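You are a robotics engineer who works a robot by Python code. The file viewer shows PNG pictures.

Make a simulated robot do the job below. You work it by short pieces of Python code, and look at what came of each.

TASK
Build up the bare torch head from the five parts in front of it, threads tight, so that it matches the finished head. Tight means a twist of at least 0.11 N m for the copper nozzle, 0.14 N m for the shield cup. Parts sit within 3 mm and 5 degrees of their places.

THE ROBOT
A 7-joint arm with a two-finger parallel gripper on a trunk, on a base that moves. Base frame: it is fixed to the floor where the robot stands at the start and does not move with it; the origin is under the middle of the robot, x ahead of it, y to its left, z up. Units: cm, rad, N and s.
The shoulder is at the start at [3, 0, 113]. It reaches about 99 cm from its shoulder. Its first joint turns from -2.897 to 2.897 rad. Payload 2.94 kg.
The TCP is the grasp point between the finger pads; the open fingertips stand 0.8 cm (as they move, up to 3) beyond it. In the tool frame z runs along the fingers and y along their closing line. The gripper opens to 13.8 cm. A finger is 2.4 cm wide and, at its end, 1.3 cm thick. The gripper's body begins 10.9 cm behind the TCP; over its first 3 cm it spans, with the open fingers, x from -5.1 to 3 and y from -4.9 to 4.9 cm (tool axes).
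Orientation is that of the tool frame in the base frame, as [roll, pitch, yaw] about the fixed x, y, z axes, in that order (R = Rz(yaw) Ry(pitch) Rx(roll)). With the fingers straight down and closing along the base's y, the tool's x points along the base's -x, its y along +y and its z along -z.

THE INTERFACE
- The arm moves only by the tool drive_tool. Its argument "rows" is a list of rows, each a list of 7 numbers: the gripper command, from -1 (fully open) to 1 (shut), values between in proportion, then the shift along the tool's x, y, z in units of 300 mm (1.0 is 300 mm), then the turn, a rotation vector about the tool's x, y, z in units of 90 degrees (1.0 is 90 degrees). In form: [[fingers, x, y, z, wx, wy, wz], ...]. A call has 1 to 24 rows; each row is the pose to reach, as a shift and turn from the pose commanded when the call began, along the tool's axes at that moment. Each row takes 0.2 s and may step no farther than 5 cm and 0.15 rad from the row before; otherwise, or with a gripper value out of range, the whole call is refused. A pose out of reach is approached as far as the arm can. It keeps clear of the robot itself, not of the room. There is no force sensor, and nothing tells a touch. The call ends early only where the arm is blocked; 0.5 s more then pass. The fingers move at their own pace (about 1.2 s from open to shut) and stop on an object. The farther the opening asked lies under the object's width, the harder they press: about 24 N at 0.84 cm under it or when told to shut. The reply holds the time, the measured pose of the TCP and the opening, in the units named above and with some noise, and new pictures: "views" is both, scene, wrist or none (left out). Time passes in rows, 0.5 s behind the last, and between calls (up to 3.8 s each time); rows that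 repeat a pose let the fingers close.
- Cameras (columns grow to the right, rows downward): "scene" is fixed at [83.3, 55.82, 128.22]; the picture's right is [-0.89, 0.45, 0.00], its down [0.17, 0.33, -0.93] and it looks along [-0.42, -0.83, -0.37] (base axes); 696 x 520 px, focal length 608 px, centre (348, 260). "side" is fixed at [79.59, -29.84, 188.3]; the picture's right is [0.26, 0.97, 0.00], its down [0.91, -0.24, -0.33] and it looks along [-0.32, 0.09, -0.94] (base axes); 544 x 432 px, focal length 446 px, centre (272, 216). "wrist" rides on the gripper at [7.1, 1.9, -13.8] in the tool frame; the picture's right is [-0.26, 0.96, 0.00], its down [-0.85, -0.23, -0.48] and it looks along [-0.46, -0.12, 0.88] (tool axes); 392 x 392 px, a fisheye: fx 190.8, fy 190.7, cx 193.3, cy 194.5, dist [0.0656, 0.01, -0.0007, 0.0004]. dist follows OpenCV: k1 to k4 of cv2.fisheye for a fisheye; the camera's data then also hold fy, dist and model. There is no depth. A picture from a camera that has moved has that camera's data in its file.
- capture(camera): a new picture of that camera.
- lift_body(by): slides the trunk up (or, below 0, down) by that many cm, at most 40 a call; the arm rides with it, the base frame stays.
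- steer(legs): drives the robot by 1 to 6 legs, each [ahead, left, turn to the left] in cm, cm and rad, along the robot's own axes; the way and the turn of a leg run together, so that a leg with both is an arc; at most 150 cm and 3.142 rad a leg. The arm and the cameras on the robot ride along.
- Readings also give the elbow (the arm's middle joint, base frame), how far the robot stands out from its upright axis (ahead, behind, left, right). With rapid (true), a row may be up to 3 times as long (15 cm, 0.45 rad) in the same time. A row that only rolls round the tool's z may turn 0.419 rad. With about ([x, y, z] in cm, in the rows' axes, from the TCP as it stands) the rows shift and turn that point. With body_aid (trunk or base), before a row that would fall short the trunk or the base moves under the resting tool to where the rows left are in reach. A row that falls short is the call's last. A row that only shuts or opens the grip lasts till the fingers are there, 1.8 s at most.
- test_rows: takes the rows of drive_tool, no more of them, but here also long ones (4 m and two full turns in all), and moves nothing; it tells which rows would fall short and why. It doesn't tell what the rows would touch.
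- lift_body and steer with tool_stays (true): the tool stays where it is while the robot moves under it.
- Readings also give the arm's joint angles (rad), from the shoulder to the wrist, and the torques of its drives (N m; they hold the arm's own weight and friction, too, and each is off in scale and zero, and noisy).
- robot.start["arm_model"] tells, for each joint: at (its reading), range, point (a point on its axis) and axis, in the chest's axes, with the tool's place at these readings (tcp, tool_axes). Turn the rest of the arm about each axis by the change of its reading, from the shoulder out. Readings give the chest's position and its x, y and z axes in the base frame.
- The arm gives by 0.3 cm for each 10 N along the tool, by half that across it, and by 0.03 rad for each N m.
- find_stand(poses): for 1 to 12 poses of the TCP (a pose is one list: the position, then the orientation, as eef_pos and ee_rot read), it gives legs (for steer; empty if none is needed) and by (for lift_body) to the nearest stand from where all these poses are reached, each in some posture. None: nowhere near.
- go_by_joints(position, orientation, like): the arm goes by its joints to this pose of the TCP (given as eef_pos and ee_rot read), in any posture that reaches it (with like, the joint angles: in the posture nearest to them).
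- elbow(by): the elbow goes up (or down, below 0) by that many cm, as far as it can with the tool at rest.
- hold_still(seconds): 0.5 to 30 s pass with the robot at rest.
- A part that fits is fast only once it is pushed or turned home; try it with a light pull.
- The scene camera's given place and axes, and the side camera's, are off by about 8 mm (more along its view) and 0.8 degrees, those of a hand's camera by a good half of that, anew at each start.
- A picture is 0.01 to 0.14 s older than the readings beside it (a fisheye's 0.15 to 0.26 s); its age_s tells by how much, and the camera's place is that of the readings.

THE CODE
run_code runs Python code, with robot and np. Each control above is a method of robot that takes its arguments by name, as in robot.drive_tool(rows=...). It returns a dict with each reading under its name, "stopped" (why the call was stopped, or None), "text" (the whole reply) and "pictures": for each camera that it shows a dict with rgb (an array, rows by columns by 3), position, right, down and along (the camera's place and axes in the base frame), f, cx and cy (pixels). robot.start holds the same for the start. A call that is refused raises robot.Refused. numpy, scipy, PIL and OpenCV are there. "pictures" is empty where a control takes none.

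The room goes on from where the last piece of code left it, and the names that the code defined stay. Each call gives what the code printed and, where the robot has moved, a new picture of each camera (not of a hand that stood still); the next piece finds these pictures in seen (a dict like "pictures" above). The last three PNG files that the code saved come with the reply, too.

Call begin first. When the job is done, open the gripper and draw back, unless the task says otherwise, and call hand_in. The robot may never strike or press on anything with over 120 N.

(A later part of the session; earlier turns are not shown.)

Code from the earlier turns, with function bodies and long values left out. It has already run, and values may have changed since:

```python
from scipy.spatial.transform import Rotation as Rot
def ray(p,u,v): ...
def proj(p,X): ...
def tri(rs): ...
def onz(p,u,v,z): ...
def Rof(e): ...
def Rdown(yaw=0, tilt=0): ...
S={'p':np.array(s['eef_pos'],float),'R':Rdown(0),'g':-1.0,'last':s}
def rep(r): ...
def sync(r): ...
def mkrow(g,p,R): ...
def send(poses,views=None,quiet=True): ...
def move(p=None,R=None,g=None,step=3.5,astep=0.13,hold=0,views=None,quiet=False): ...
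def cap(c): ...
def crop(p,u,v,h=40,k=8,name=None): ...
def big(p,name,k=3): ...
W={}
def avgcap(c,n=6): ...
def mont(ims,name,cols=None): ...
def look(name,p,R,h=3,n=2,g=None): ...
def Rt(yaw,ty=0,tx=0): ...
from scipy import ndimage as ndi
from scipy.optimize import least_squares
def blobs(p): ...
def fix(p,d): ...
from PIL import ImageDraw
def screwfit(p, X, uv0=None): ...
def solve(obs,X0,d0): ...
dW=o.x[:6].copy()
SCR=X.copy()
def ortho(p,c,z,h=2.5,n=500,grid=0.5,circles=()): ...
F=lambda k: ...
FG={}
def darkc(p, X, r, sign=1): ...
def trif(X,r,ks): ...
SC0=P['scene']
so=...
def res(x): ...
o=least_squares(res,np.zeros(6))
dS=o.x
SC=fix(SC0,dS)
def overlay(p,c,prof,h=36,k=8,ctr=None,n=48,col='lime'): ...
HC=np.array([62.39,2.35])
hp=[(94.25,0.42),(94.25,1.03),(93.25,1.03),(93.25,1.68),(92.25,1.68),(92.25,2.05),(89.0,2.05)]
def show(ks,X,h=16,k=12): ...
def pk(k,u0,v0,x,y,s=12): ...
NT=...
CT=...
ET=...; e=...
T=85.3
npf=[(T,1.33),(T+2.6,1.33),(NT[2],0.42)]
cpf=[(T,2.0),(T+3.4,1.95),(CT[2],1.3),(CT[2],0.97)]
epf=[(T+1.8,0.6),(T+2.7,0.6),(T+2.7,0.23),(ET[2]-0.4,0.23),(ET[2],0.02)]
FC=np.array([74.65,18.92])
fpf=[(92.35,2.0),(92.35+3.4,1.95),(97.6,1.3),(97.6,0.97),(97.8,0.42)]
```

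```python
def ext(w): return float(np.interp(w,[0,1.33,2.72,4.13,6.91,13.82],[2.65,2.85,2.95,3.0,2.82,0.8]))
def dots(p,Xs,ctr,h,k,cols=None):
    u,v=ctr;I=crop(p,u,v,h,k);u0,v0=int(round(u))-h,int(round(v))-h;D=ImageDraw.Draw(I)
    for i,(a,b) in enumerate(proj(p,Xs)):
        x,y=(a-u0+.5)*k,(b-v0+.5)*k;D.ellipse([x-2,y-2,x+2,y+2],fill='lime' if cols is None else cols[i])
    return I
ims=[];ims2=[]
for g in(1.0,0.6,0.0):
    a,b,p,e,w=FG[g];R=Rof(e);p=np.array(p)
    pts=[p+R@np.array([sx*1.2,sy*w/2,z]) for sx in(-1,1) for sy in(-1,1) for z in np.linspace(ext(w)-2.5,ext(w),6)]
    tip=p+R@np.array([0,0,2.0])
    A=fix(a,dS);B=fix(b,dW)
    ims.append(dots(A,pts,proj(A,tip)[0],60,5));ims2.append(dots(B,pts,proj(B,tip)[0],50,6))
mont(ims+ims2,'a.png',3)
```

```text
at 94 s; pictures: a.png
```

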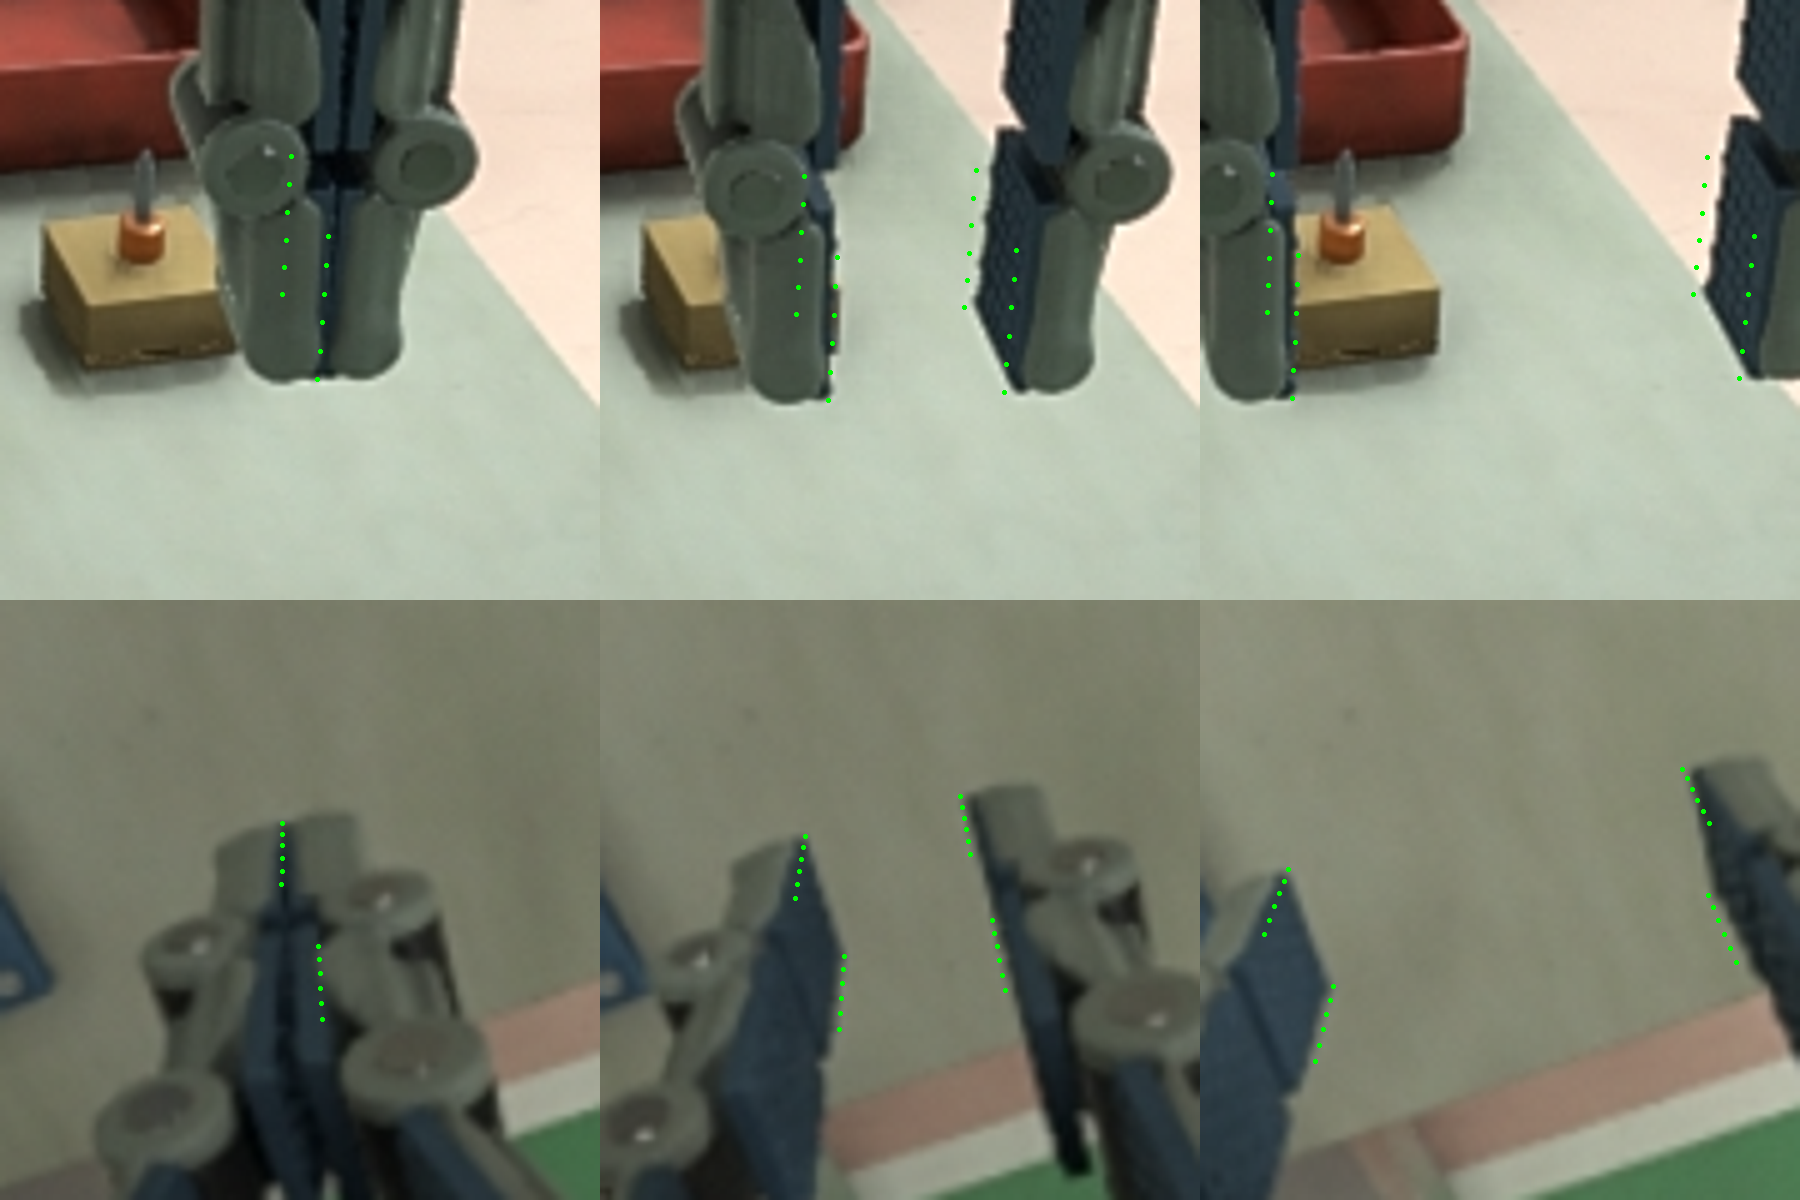

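```python
def gof(w): return float(np.clip((6.91-w)/6.98,-1,1))
def meas(r=None):
    r=r or S['last'];return np.array(r['eef_pos'],float),Rof(r['ee_rot'])
def rel(dp=(0,0,0),dw=(0,0,0),g=None,hold=2,step=3.5,quiet=True):
    return move(S['p']+np.array(dp,float),Rot.from_rotvec(dw).as_matrix()@S['R'],g=g,hold=hold,step=step,quiet=quiet)
def goto(p,R=None,g=None,it=2,tol=0.04,step=3.5,quiet=False):
    p=np.array(p,float);pm,Rm=meas();R=S.get('Rwant',Rm) if R is None else R;S['Rwant']=R
    near=np.linalg.norm(p-pm)<3 and np.linalg.norm(Rot.from_matrix(R@Rm.T).as_rotvec())<0.1
    r=rel(p-pm,Rot.from_matrix(R@Rm.T).as_rotvec(),g=g,step=step) if near else move(p,R,g=g,hold=2,step=step,quiet=True)
    for i in range(it):
        if r['stopped']: break
        pm,Rm=meas();dw=Rot.from_matrix(R@Rm.T).as_rotvec()
        if np.linalg.norm(p-pm)<tol and np.linalg.norm(dw)<0.003: break
        r=rel(p-pm,dw)
    if not quiet: rep(r)
    return r
def both(wait=0.5):
    r=robot.hold_still(seconds=wait);S['last']=r
    return fix(cap('scene'),dS),fix(cap('wrist'),dW)
EC=np.array([46.2,-0.9]);YAW=0.5
move([46.2,-0.9,101],Rdown(YAW),g=gof(3.0),quiet=True)
goto([*EC,94],Rdown(YAW));goto([*EC,91.4])
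A,B=both()
epf=[(87.1,0.58),(88.0,0.58),(88.0,0.22),(89.6,0.22)]
mont([overlay(A,EC,epf,36,10),overlay(B,EC,epf,36,10)],'a.png')
```

```text
t 98.2 pos [46.28, -0.79, 94.02] rot [-3.14, -0.004, -2.643] w 3.02 stop None 
   q [0.003, 0.401, -0.014, 2.002, -0.002, 0.742, -0.515] tau [0.22, -15.1, -0.04, -6.29, 0.05, -0.02, -0.21]
t 100.4 pos [46.28, -0.81, 91.43] rot [-3.137, -0.004, -2.636] w 3.02 stop None 
   q [0.007, 0.454, -0.01, 2.016, -0.003, 0.675, -0.522] tau [0.19, -15.65, 0.1, -6.16, 0.1, 0.06, -0.2]
at 101 s; pictures: scene, wrist, side, a.png
```

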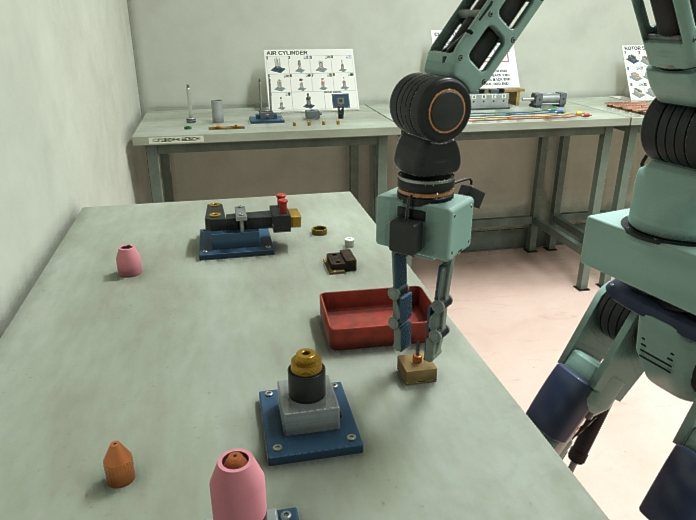

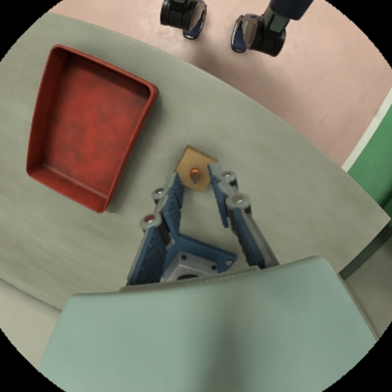

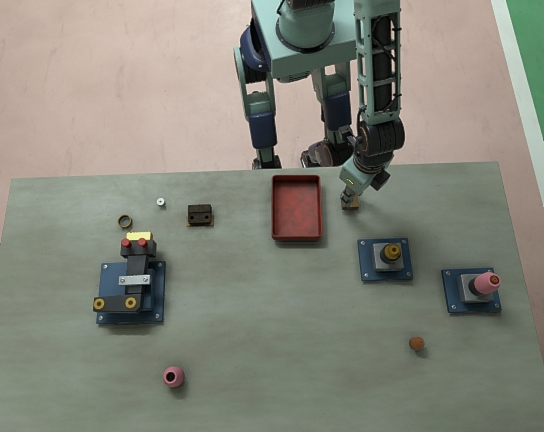

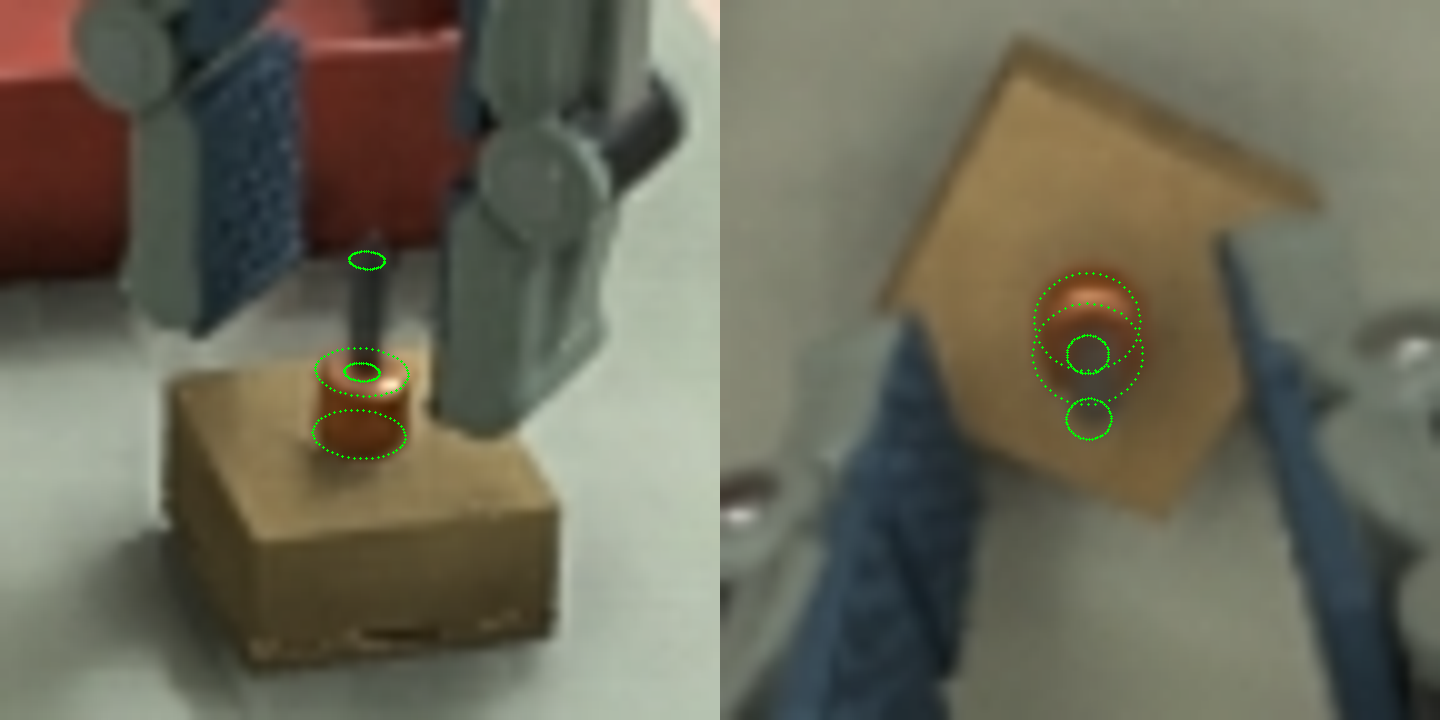

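```python
r=rel([-0.10,-0.06,-0.6],quiet=False)
pm,Rm=meas()
r=rel(np.array([46.14,-0.88,90.3])-pm,quiet=False)
A,B=both();rep(S['last'])
def padpts():
    p,R=meas();w=S['last']['gripper_width']+0.1
    return [p+R@np.array([sx*1.2,sy*w/2,z]) for sx in(-1,1) for sy in(-1,1) for z in (ext(w),ext(w)-1)]
def ov2(A,B,c,prof,h=30,k=12,name='a.png',extra=None):
    ims=[]
    for q in(A,B):
        zc=np.mean([z for z,r in prof]);u,v=proj(q,[c[0],c[1],zc])[0]
        I=overlay(q,c,prof,h,k,ctr=(u,v));u0,v0=int(round(u))-h,int(round(v))-h;D=ImageDraw.Draw(I)
        for a,b in proj(q,padpts()):
            x,y=(a-u0+.5)*k,(b-v0+.5)*k;D.ellipse([x-2,y-2,x+2,y+2],fill='yellow')
        if extra is not None:
            an=np.linspace(0,2*np.pi,48,endpoint=False)
            for z,r in extra[1]:
                for a,b in proj(q,np.stack([extra[0][0]+r*np.cos(an),extra[0][1]+r*np.sin(an),np.full(48,z)],1)):
                    x,y=(a-u0+.5)*k,(b-v0+.5)*k;D.ellipse([x-1,y-1,x+1,y+1],fill='magenta')
        ims.append(I)
    mont(ims,name)
ov2(A,B,meas()[0][:2],epf)
```

```text
t 101.6 pos [46.08, -0.91, 90.61] rot [-3.137, -0.004, -2.636] w 3.02 stop None 
   q [0.009, 0.466, -0.01, 2.023, -0.003, 0.654, -0.524] tau [0.11, -15.81, 0.04, -5.75, 0.01, 0.07, -0.16]
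t 102.3 pos [46.26, -0.94, 90.41] rot [-3.137, -0.004, -2.636] w 3.02 stop None 
   q [0.009, 0.475, -0.009, 2.019, -0.003, 0.649, -0.524] tau [0.56, -16.03, -0.06, -5.75, 0.03, -0.05, -0.21]
t 102.8 pos [46.26, -0.94, 90.42] rot [-3.137, -0.004, -2.636] w 3.02 stop None 
   q [0.009, 0.475, -0.009, 2.021, -0.003, 0.649, -0.524] tau [-0.1, -15.47, -0.11, -6.08, 0.01, 0.02, -0.18]
at 103 s; pictures: scene, wrist, side, a.png
```

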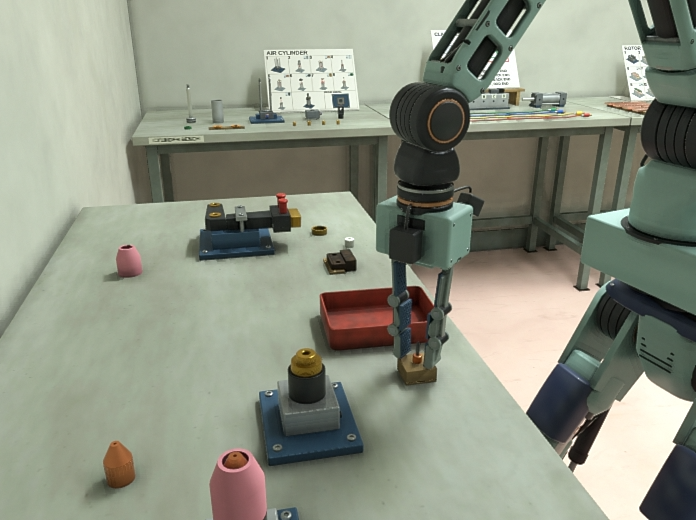

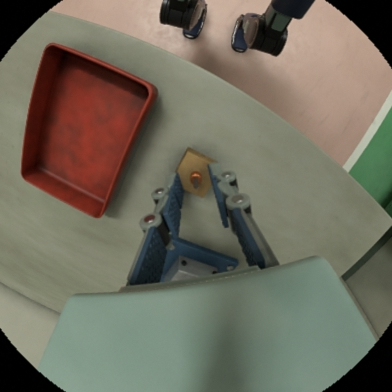

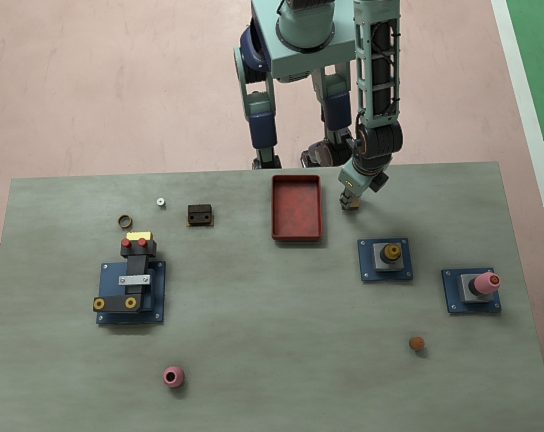

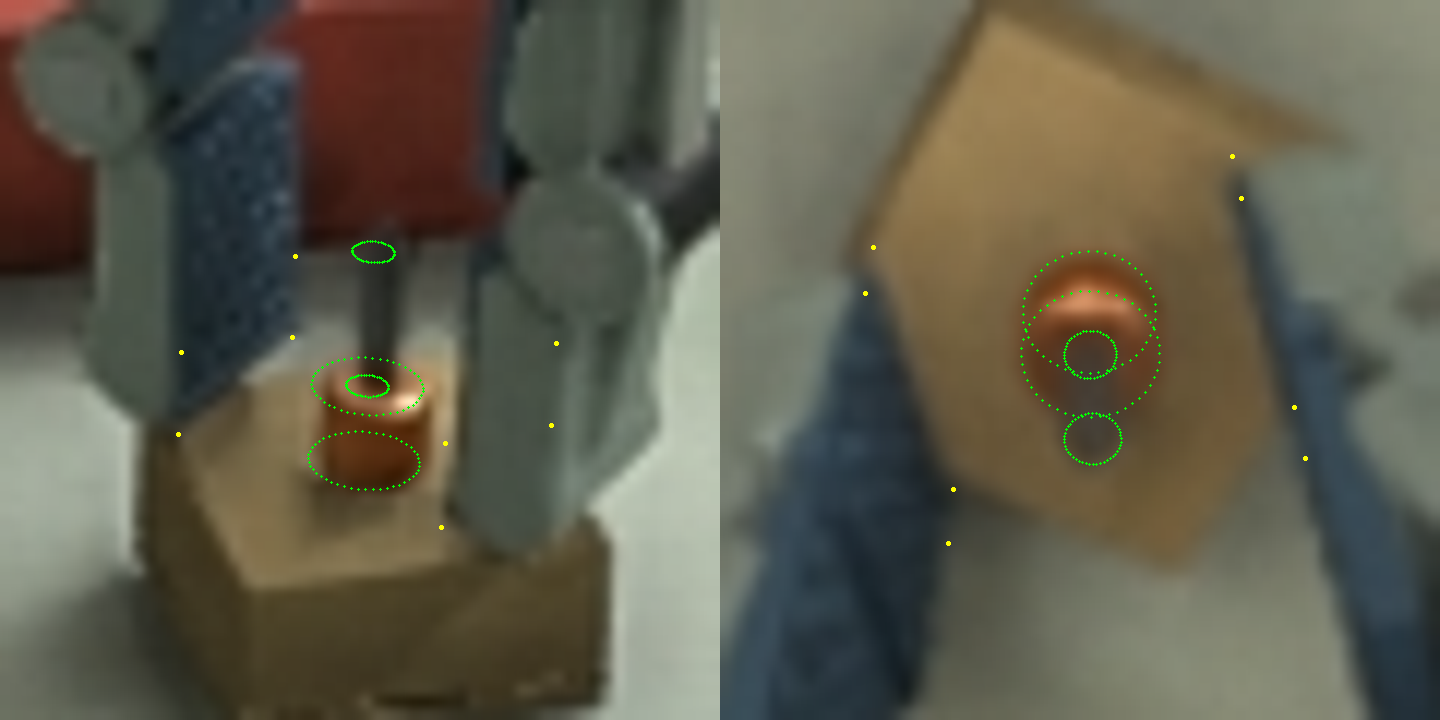

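```python
r=rel([0,0,-0.2],quiet=False)
r=move(g=gof(1.8),hold=3)
r=move(g=gof(1.0),hold=3)
r=move(g=gof(0.3),hold=4)
A,B=both();rep(S['last'])
ov2(A,B,meas()[0][:2],epf)
```

```text
t 103.5 pos [46.25, -0.97, 90.11] rot [-3.137, -0.004, -2.636] w 3.02 stop None 
   q [0.009, 0.478, -0.009, 2.021, -0.003, 0.644, -0.524] tau [0.05, -15.57, -0.12, -5.85, 0.0, -0.01, -0.16]
t 104.7 pos [46.25, -0.97, 90.1] rot [-3.137, -0.004, -2.636] w 1.82 stop None 
   q [0.009, 0.478, -0.009, 2.021, -0.003, 0.644, -0.524] tau [0.07, -15.53, -0.04, -5.94, -0.01, 0.03, -0.17]
t 105.9 pos [46.25, -0.97, 90.1] rot [-3.137, -0.004, -2.636] w 1.2 stop None 
   q [0.009, 0.478, -0.009, 2.021, -0.003, 0.644, -0.524] tau [0.04, -15.58, -0.02, -5.96, 0.01, 0.02, -0.17]
t 107.3 pos [46.25, -0.97, 90.1] rot [-3.137, -0.004, -2.636] w 1.2 stop None 
   q [0.009, 0.478, -0.009, 2.021, -0.003, 0.644, -0.524] tau [0.03, -15.56, 0.12, -5.95, -0.01, 0.02, -0.18]
t 107.8 pos [46.25, -0.97, 90.1] rot [-3.137, -0.004, -2.636] w 1.2 stop None 
   q [0.009, 0.478, -0.009, 2.021, -0.003, 0.644, -0.524] tau [0.08, -15.53, -0.02, -5.98, -0.01, 0.02, -0.18]
at 108 s; pictures: scene, wrist, side, a.png
```

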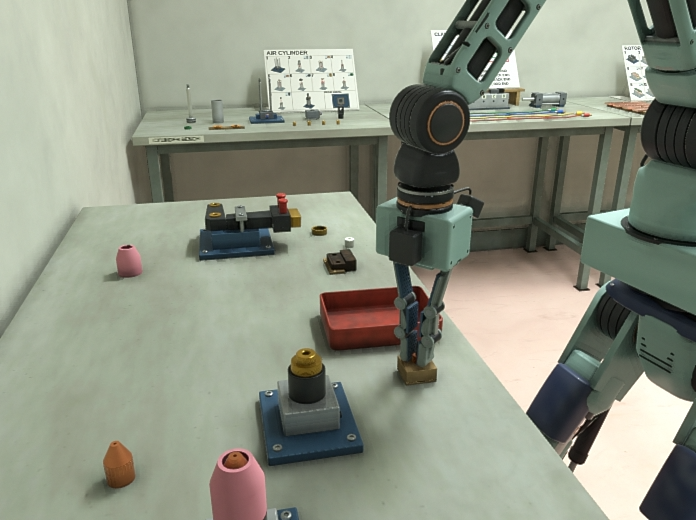

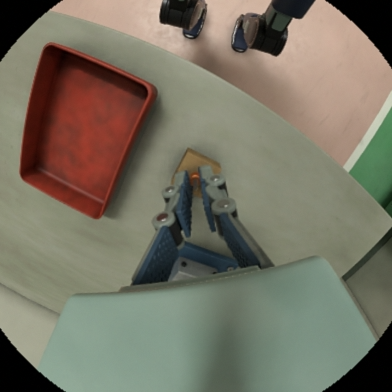

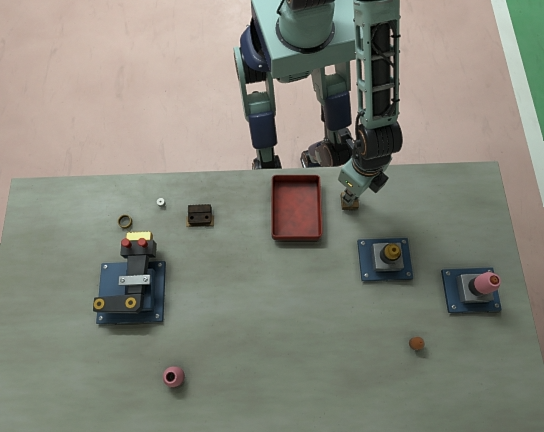

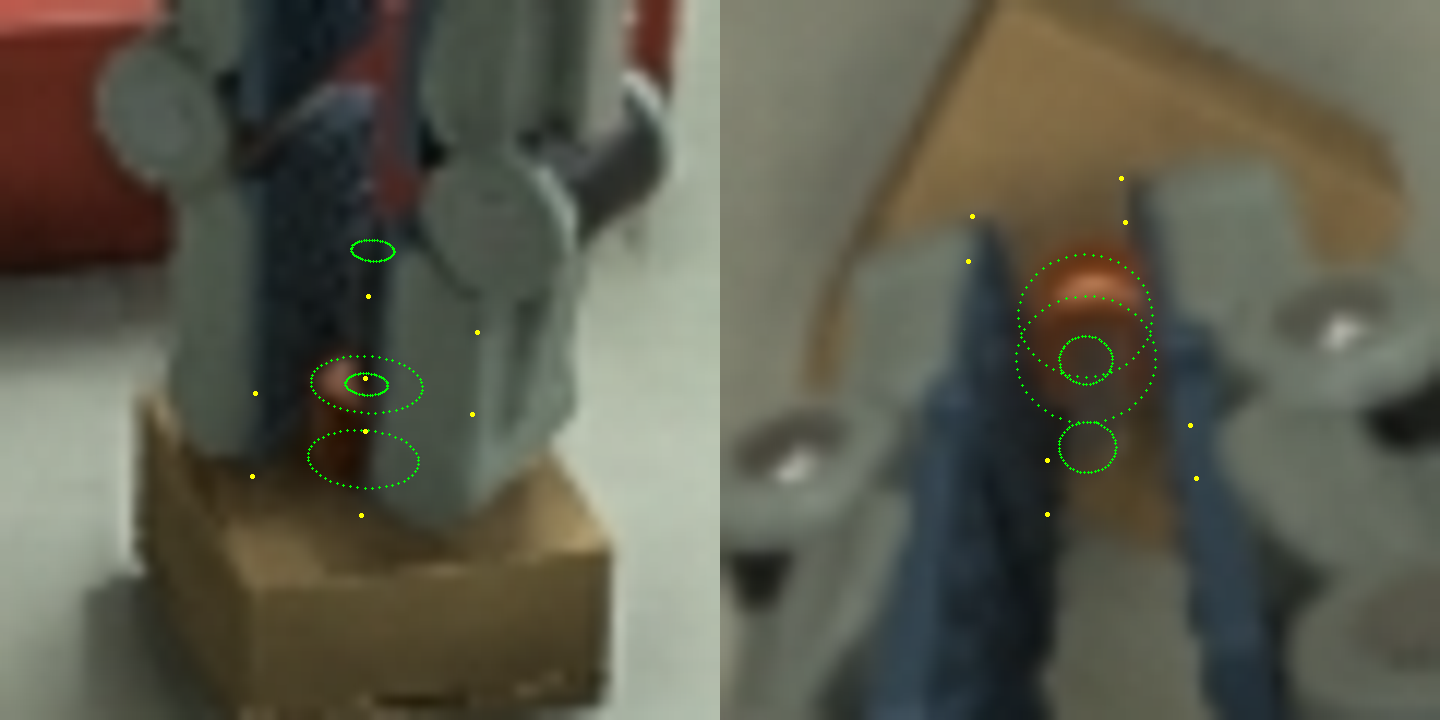

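```python
r=rel([0,0,0.8],step=0.2,quiet=False);A1,B1=both()
r=rel([0,0,2.5],step=0.4,quiet=False);A,B=both()
u,v=proj(A,[*EC,89])[0]
mont([crop(A1,u,v,36,10),crop(A,u,v,36,10)],'a.png')
```

```text
t 109.2 pos [46.28, -0.78, 91.16] rot [-3.137, -0.004, -2.634] w 1.2 stop None 
   q [0.009, 0.459, -0.009, 2.016, -0.003, 0.668, -0.522] tau [0.56, -15.13, 0.27, -5.82, 0.1, -0.06, -0.21]
t 111.6 pos [46.22, -0.9, 93.61] rot [-3.138, -0.007, -2.633] w 1.2 stop None 
   q [0.012, 0.41, -0.009, 2.005, -0.003, 0.73, -0.525] tau [0.09, -15.1, -0.07, -6.39, -0.03, -0.07, -0.17]
at 112 s; pictures: scene, wrist, side, a.png
```

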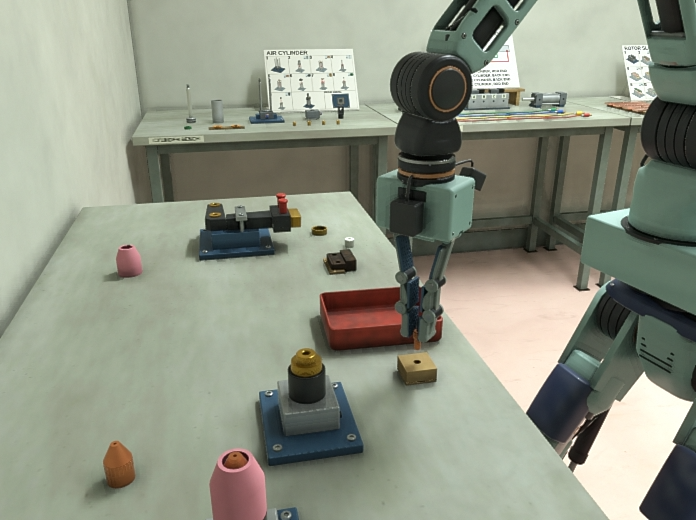

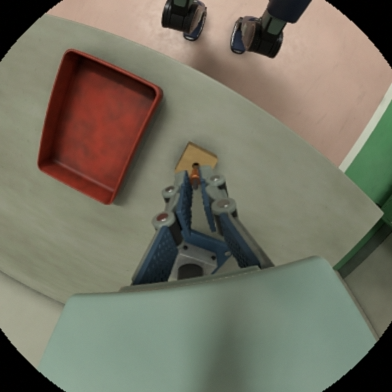

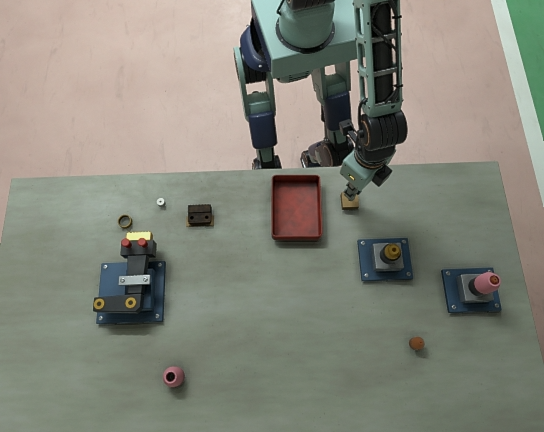

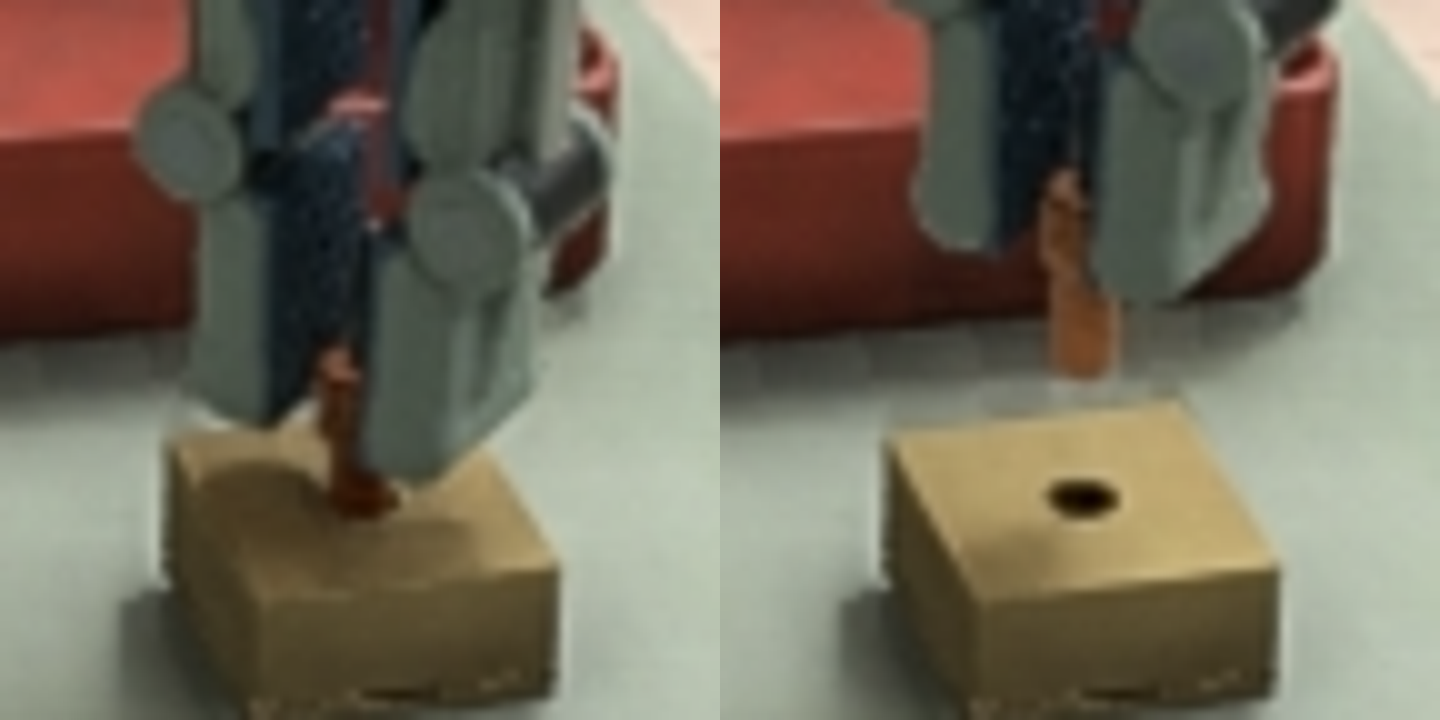

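```python
print(S['p'],meas()[0])
move([46.2,-0.9,103],quiet=True)
YAW=0.8
move([*HC,103],Rdown(YAW),hold=2)
r=move([*HC,100.2],step=0.7,hold=2)
A,B=both()
def epf_at(zt): return [(zt-4.65,0.4),(zt-3.15,0.4),(zt-3.15,0.58),(zt-2.25,0.58)]
hp=[(94.3,0.42),(94.3,1.03),(93.35,1.65),(92.35,1.65),(92.35,2.0)]
pm,Rm=meas()
ov2(A,B,pm[:2],epf_at(pm[2]),extra=(HC,hp),h=36,k=12)
```

```text
[46.21 -0.85 93.6 ] [46.23 -0.89 93.6 ]
t 114.7 pos [61.97, 2.6, 102.77] rot [-3.141, 0.0, -2.347] w 1.2 stop None 
   q [-0.028, 0.675, 0.024, 1.251, -0.017, 1.215, -0.742] tau [0.43, -20.41, 0.08, -8.02, 0.11, -0.07, -0.16]
t 115.9 pos [62.29, 2.37, 100.16] rot [-3.141, 0.0, -2.347] w 1.2 stop None 
   q [-0.024, 0.705, 0.026, 1.279, -0.017, 1.159, -0.744] tau [-0.08, -21.27, 0.19, -7.82, 0.0, -0.09, -0.19]
at 116 s; pictures: scene, wrist, side, a.png
```

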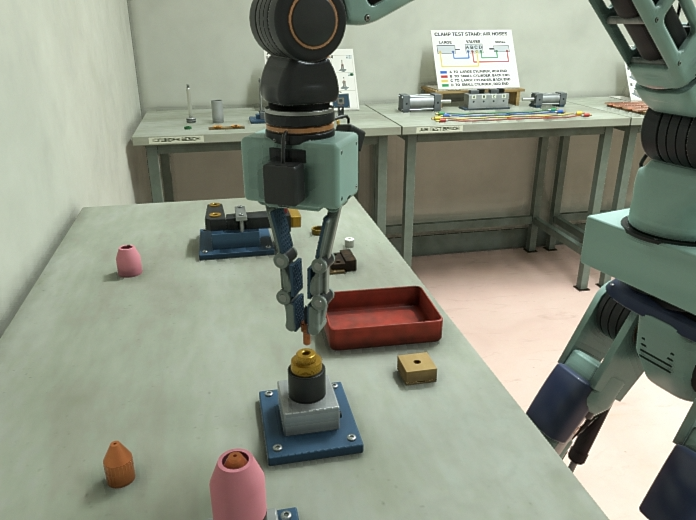

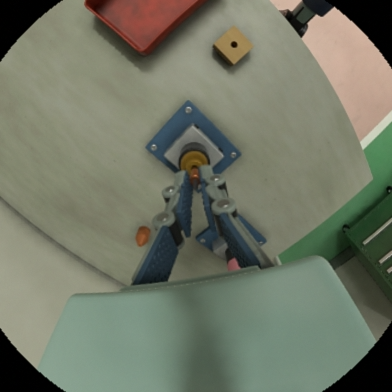

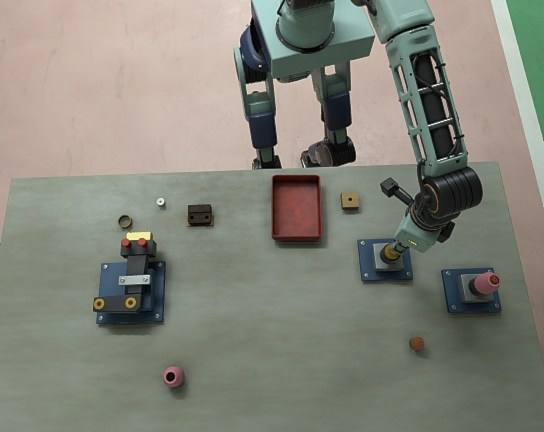

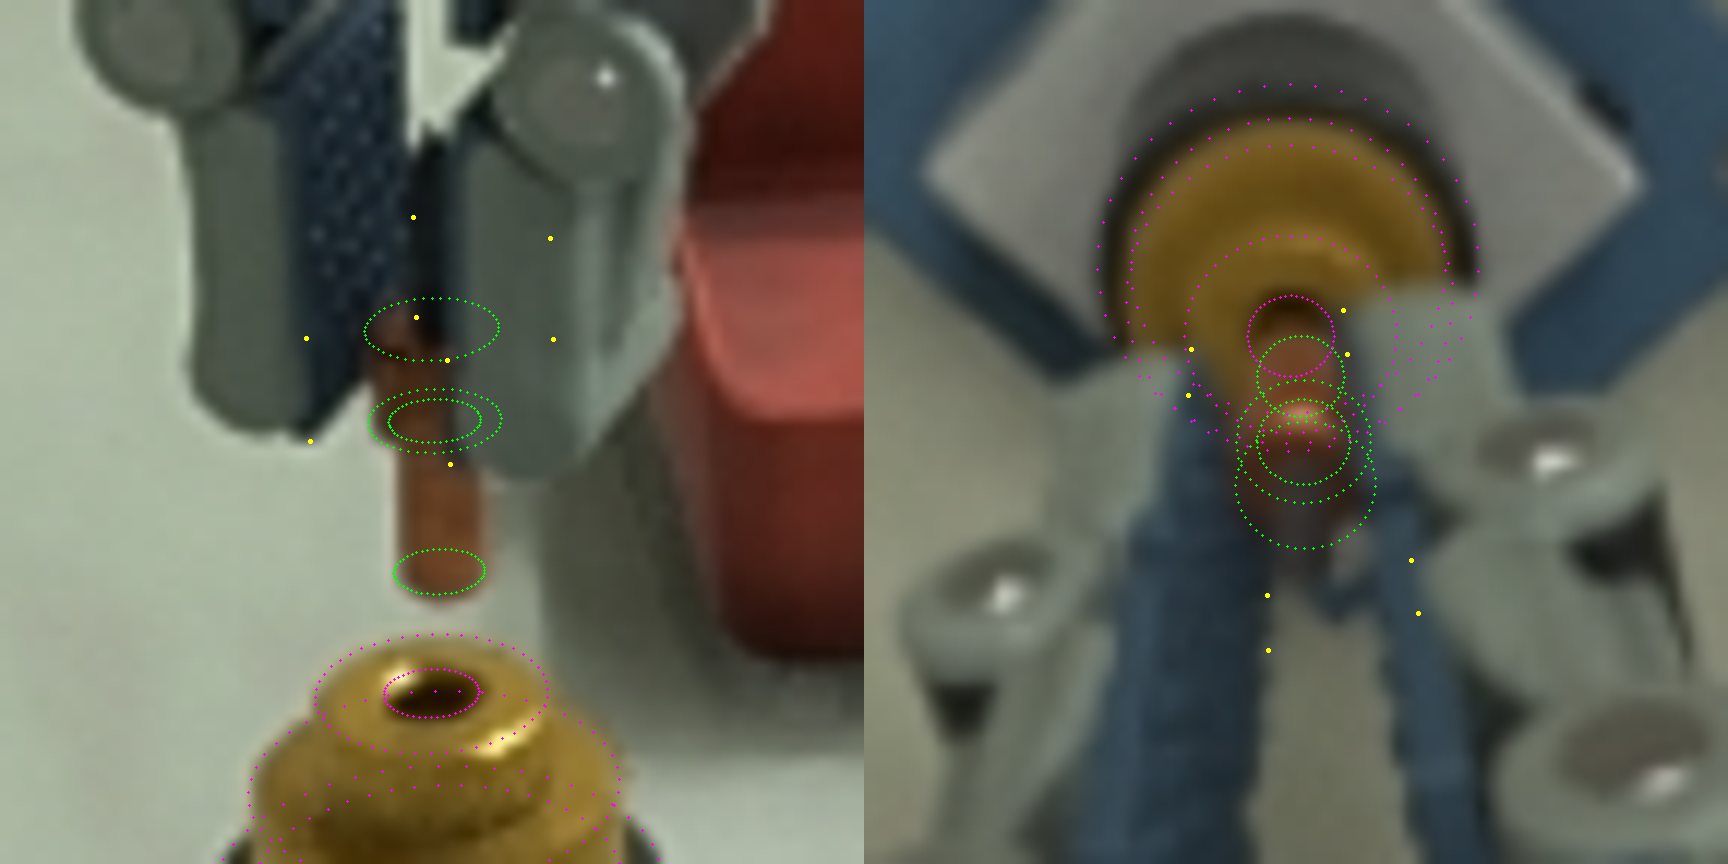

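```python
from scipy.optimize import minimize
def chan(p,kind):
    im=p['rgb'].astype(float);R_,G_,B_=im[...,0],im[...,1],im[...,2]
    return {'lum':im.mean(2),'yel':(R_+G_)/2-B_,'red':R_-G_,'R':R_,'G':G_,'B':B_,'rb':R_-B_}[kind]
def edgepts(p,img,pts,nrm,span=0.3,sign=1):
    # pts: 3d points on expected edge, nrm: outward 3d normals; returns offsets (cm) of the steepest fall (sign=1) and its strength
    t=np.linspace(-span,span,41)
    XX=pts[:,None,:]+nrm[:,None,:]*t[None,:,None]
    uv=proj(p,XX.reshape(-1,3));val=ndi.map_coordinates(img,[uv[:,1],uv[:,0]],order=3,mode='nearest').reshape(len(pts),-1)
    g=-sign*ndi.gaussian_filter1d(val,1.5,axis=1,order=1,mode='nearest')
    off=[];st=[]
    for gi in g:
        i=int(np.argmax(gi[2:-2]))+2;lo=i;hi=i
        while lo>0 and gi[lo-1]>0.5*gi[i]:lo-=1
        while hi<40 and gi[hi+1]>0.5*gi[i]:hi+=1
        w=np.maximum(gi[lo:hi+1]-0.5*gi[i],1e-9);off.append(np.sum(t[lo:hi+1]*w)/w.sum());st.append(gi[i])
    return np.array(off),np.array(st)
def arcfit(p,c,z,r,kind,a0=-80,a1=80,sign=1,fitr=False,span=0.3,n=33,arcs=None):
    # circle at height z; angles counted from the direction toward the camera
    img=chan(p,kind);c=np.array(c[:2],float)
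    for it in range(2):
        az=np.arctan2(p['position'][1]-c[1],p['position'][0]-c[0])
        an=az+np.radians(np.concatenate([np.linspace(a,b,n) for a,b in (arcs or [(a0,a1)])]));nr=np.stack([np.cos(an),np.sin(an),0*an],1)
        off,st=edgepts(p,img,np.array([*c,z])+r*nr,nr,span,sign)
        w=np.sqrt(np.clip(st/np.median(st),0,1.2))
        M=np.c_[nr[:,:2],np.ones(len(an))] if fitr else nr[:,:2]
        o=least_squares(lambda x:(M@x-off)*w,np.zeros(M.shape[1]),loss='soft_l1',f_scale=0.02)
        c=c+o.x[:2]
        if fitr:r+=o.x[2]
    return c,r,np.median(np.abs(o.fun))
def sidefit(p,c,z0,z1,r,kind,sign=1,span=0.3,sides=(1,-1)):
    # upright cylinder: lateral offset of its axis from c (positive to the picture's right), and its radius
    img=chan(p,kind);d=np.array(c[:2])-p['position'][:2];d/=np.linalg.norm(d);l=np.array([d[1],-d[0],0])
    if l@p['right']<0:l=-l
    zs=np.linspace(z0,z1,9);o={}
    for s_ in sides:
        pts=np.array([[c[0],c[1],z] for z in zs])+s_*r*l
        off,st=edgepts(p,img,pts,np.tile(s_*l,(9,1)),span,sign);o[s_]=np.median(off)
    if len(sides)==2: return (o[1]-o[-1])/2,r+(o[1]+o[-1])/2,l[:2]
    return sides[0]*o[sides[0]],r,l[:2]
print('scene head',sidefit(A,HC,92.6,93.2,1.65,'yel'),sidefit(A,HC,89.8,91.8,2.0,'lum',-1))
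for k in['cal%d'%i for i in range(13)]:
    print(k,arcfit(F(k),HC,92.35,1.65,'R',-70,70,fitr=False),arcfit(F(k),HC,92.35,1.65,'R',-70,70,fitr=True)[1])
def stat():
    A,B=both();pm,Rm=meas()
    c,_,e=arcfit(B,HC,92.35,1.65,'R',-70,70)
    so_,sr,l=sidefit(A,HC,pm[2]-4.5,pm[2]-4.0,0.4,'red')
    print('cmd',S['p'].round(2),'read',pm,'| wrist: tool-head',(pm[:2]-c).round(3),'lat(scene dir)',round((pm[:2]-c)@l,3),'| scene shank',round(so_,3),round(sr,3))
    return A,B
A,B=stat()
for dp in([0.1,0,0],[0.1,0,0],[0,-0.1,0],[-0.1,0,0],[0,0.1,0]):
    rel(dp);A,B=stat()
```

```text
scene head (np.float64(0.01207420117308056), np.float64(1.64045234831736), array([-0.93177071,  0.36304731])) (np.float64(-0.0012164427250030679), np.float64(2.0126182013413416), array([-0.93177071,  0.36304731]))
cal0 (array([62.41701813,  2.46916433]), 1.65, np.float64(0.007559878896748503)) 1.6640862415207576
cal1 (array([62.38286791,  2.39160635]), 1.65, np.float64(0.010219015294805475)) 1.7032197508017664
cal2 (array([62.49801765,  2.23670104]), 1.65, np.float64(0.016289844912983513)) 1.716649821509041
cal3 (array([62.27376921,  2.3657641 ]), 1.65, np.float64(0.005909114649143968)) 1.6648079585301438
cal4 (array([62.40945846,  2.38542093]), 1.65, np.float64(0.009155367255650351)) 1.7138998300866304
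cal5 (array([62.52786805,  2.23779085]), 1.65, np.float64(0.02580917665688543)) 1.7173647077955951
cal6 (array([62.53387523,  2.37923613]), 1.65, np.float64(0.022874447267477137)) 1.5495835041736983
cal7 (array([62.46968188,  2.16239727]), 1.65, np.float64(0.0171007353712918)) 1.711193300983056
cal8 (array([62.38436073,  2.41013496]), 1.65, np.float64(0.01671604715319792)) 1.7237361522348
cal9 (array([62.38784238,  2.43756935]), 1.65, np.float64(0.006694246731357825)) 1.6605255815097486
cal10 (array([62.53097923,  2.40438495]), 1.65, np.float64(0.007442439907831272)) 1.6829056233675312
cal11 (array([62.33743429,  2.38981869]), 1.65, np.float64(0.018861641785743868)) 1.7781233523988242
cal12 (array([62.4782892 ,  2.29729445]), 1.65, np.float64(0.008638051641348916)) 1.6979104229402011
cmd [ 62.39   2.35 100.2 ] read [ 62.29   2.38 100.17] | wrist: tool-head [-0.119  0.023] lat(scene dir) 0.12 | scene shank 0.156 0.381
cmd [ 62.49   2.35 100.2 ] read [ 62.42   2.36 100.02] | wrist: tool-head [-0.042 -0.095] lat(scene dir) 0.005 | scene shank 0.057 0.376
cmd [ 62.59   2.35 100.2 ] read [ 62.51   2.32 100.16] | wrist: tool-head [ 0.049 -0.017] lat(scene dir) -0.052 | scene shank -0.056 0.375
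cmd [ 62.59   2.25 100.2 ] read [ 62.45   2.4  100.13] | wrist: tool-head [0.074 0.023] lat(scene dir) -0.06 | scene shank -0.052 0.374
cmd [ 62.49   2.25 100.2 ] read [ 62.47   2.35 100.15] | wrist: tool-head [ 0.052 -0.003] lat(scene dir) -0.049 | scene shank -0.052 0.375
cmd [ 62.49   2.35 100.2 ] read [ 62.6    2.39 100.11] | wrist: tool-head [ 0.238 -0.045] lat(scene dir) -0.238 | scene shank -0.061 0.377
at 123 s; pictures: scene, wrist, side
```

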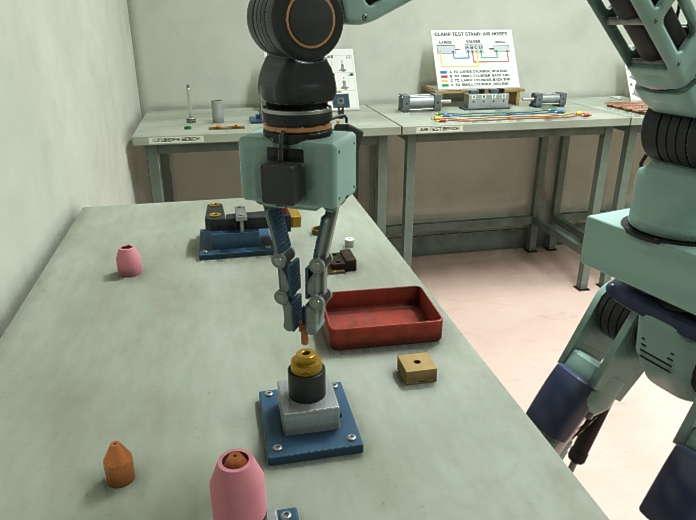

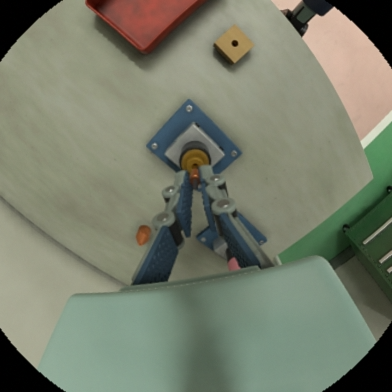

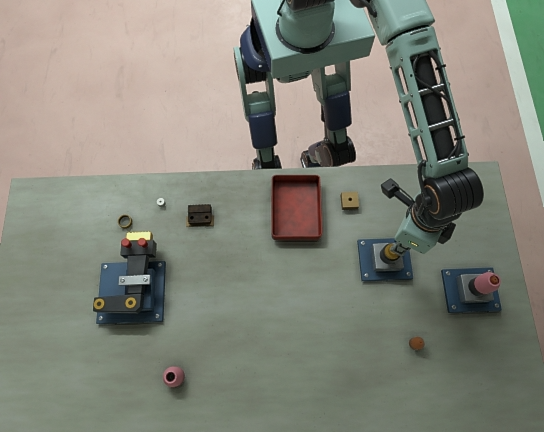

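```python
Ms=[];Ps=[]
for k in W:
    c=F(k);R=Rof(c['rot']);Ps.append(R.T@(c['position']-c['eef']));Ms.append(R.T@np.stack([c['right'],c['down'],c['along']],1))
Ps=np.array(Ps);print(Ps.mean(0),Ps.std(0),np.median(Ps,0))
pm,Rm=meas();print(Rm.T@(B['position']-pm))
MP=np.median(Ps,0);MR=Rot.from_matrix(np.array(Ms)).mean().as_matrix()
def wcam(p,pos,R):
    q=dict(p);q['position']=np.array(pos)+R@MP;q['right'],q['down'],q['along']=(R@MR).T;return q
def pnp(B):
    # tool pose from plate screws + head rim, orientation held near the commanded one
    pm,Rm=meas();p0=(pm+S['p'])/2
    q=wcam(B,p0,S['R']);ob=[]
    for j in range(8):
        f=screwfit(q,SCR[j])
        if f and f[1]>0.42: ob.append((SCR[j],f[0]))
    def res(x):
        q=wcam(B,p0+x[:3],Rot.from_rotvec(x[3:]).as_matrix()@S['R'])
        return np.concatenate([(proj(q,X)[0]-uv)/0.15 for X,uv in ob]+[x[:3]/0.2,x[3:]/0.003])
    o=least_squares(res,np.zeros(6),loss='soft_l1')
    return p0+o.x[:3],Rot.from_rotvec(o.x[3:]).as_matrix()@S['R'],len(ob),o.x[3:]
def stat():
    A,B=both();pm,Rm=meas()
    q=wcam(B,S['p'],S['R'])
    c,_,e=arcfit(q,HC,92.35,1.65,'R',-70,70)
    so_,sr,l=sidefit(A,HC,S['p'][2]-4.5,S['p'][2]-4.0,0.4,'red')
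    pp,Rp,n,dw=pnp(B)
    print('cmd',S['p'].round(2),'read',pm,'pnp',pp.round(2),n,dw.round(3),'\n  wrist: tool-head',(S['p'][:2]-c).round(3),'lat(scene dir)',round((S['p'][:2]-c)@l,3),'| scene shank',round(so_,3),round(sr,3))
    return A,q
A,B=stat()
for dp in([0,0,-0.3],[0,0,-0.3]):
    rel(dp);A,B=stat()
ov2(A,B,S['p'][:2],epf_at(S['p'][2]),extra=(HC,hp),h=36,k=12)
```

```text
[  7.85751806   1.79203065 -15.12519743] [0.1176282  0.09181959 0.07573468] [  7.83618706   1.79644052 -15.13184321]
[  7.87347128   1.89752557 -15.20335026]
cmd [ 62.49   2.35 100.2 ] read [ 62.61   2.39 100.11] pnp [ 62.51   2.35 100.16] 3 [ 0.001  0.001 -0.001] 
  wrist: tool-head [ 0.093 -0.   ] lat(scene dir) -0.087 | scene shank -0.069 0.369
cmd [62.49  2.35 99.9 ] read [62.52  2.32 99.72] pnp [62.47  2.35 99.71] 3 [ 0.001  0.001 -0.003] 
  wrist: tool-head [ 0.005 -0.007] lat(scene dir) -0.007 | scene shank -0.021 0.355
cmd [62.49  2.35 99.6 ] read [62.46  2.41 99.35] pnp [62.46  2.36 99.49] 3 [ 0.001  0.    -0.001] 
  wrist: tool-head [0.022 0.003] lat(scene dir) -0.02 | scene shank -0.019 0.359
at 126 s; pictures: scene, wrist, side, a.png
```

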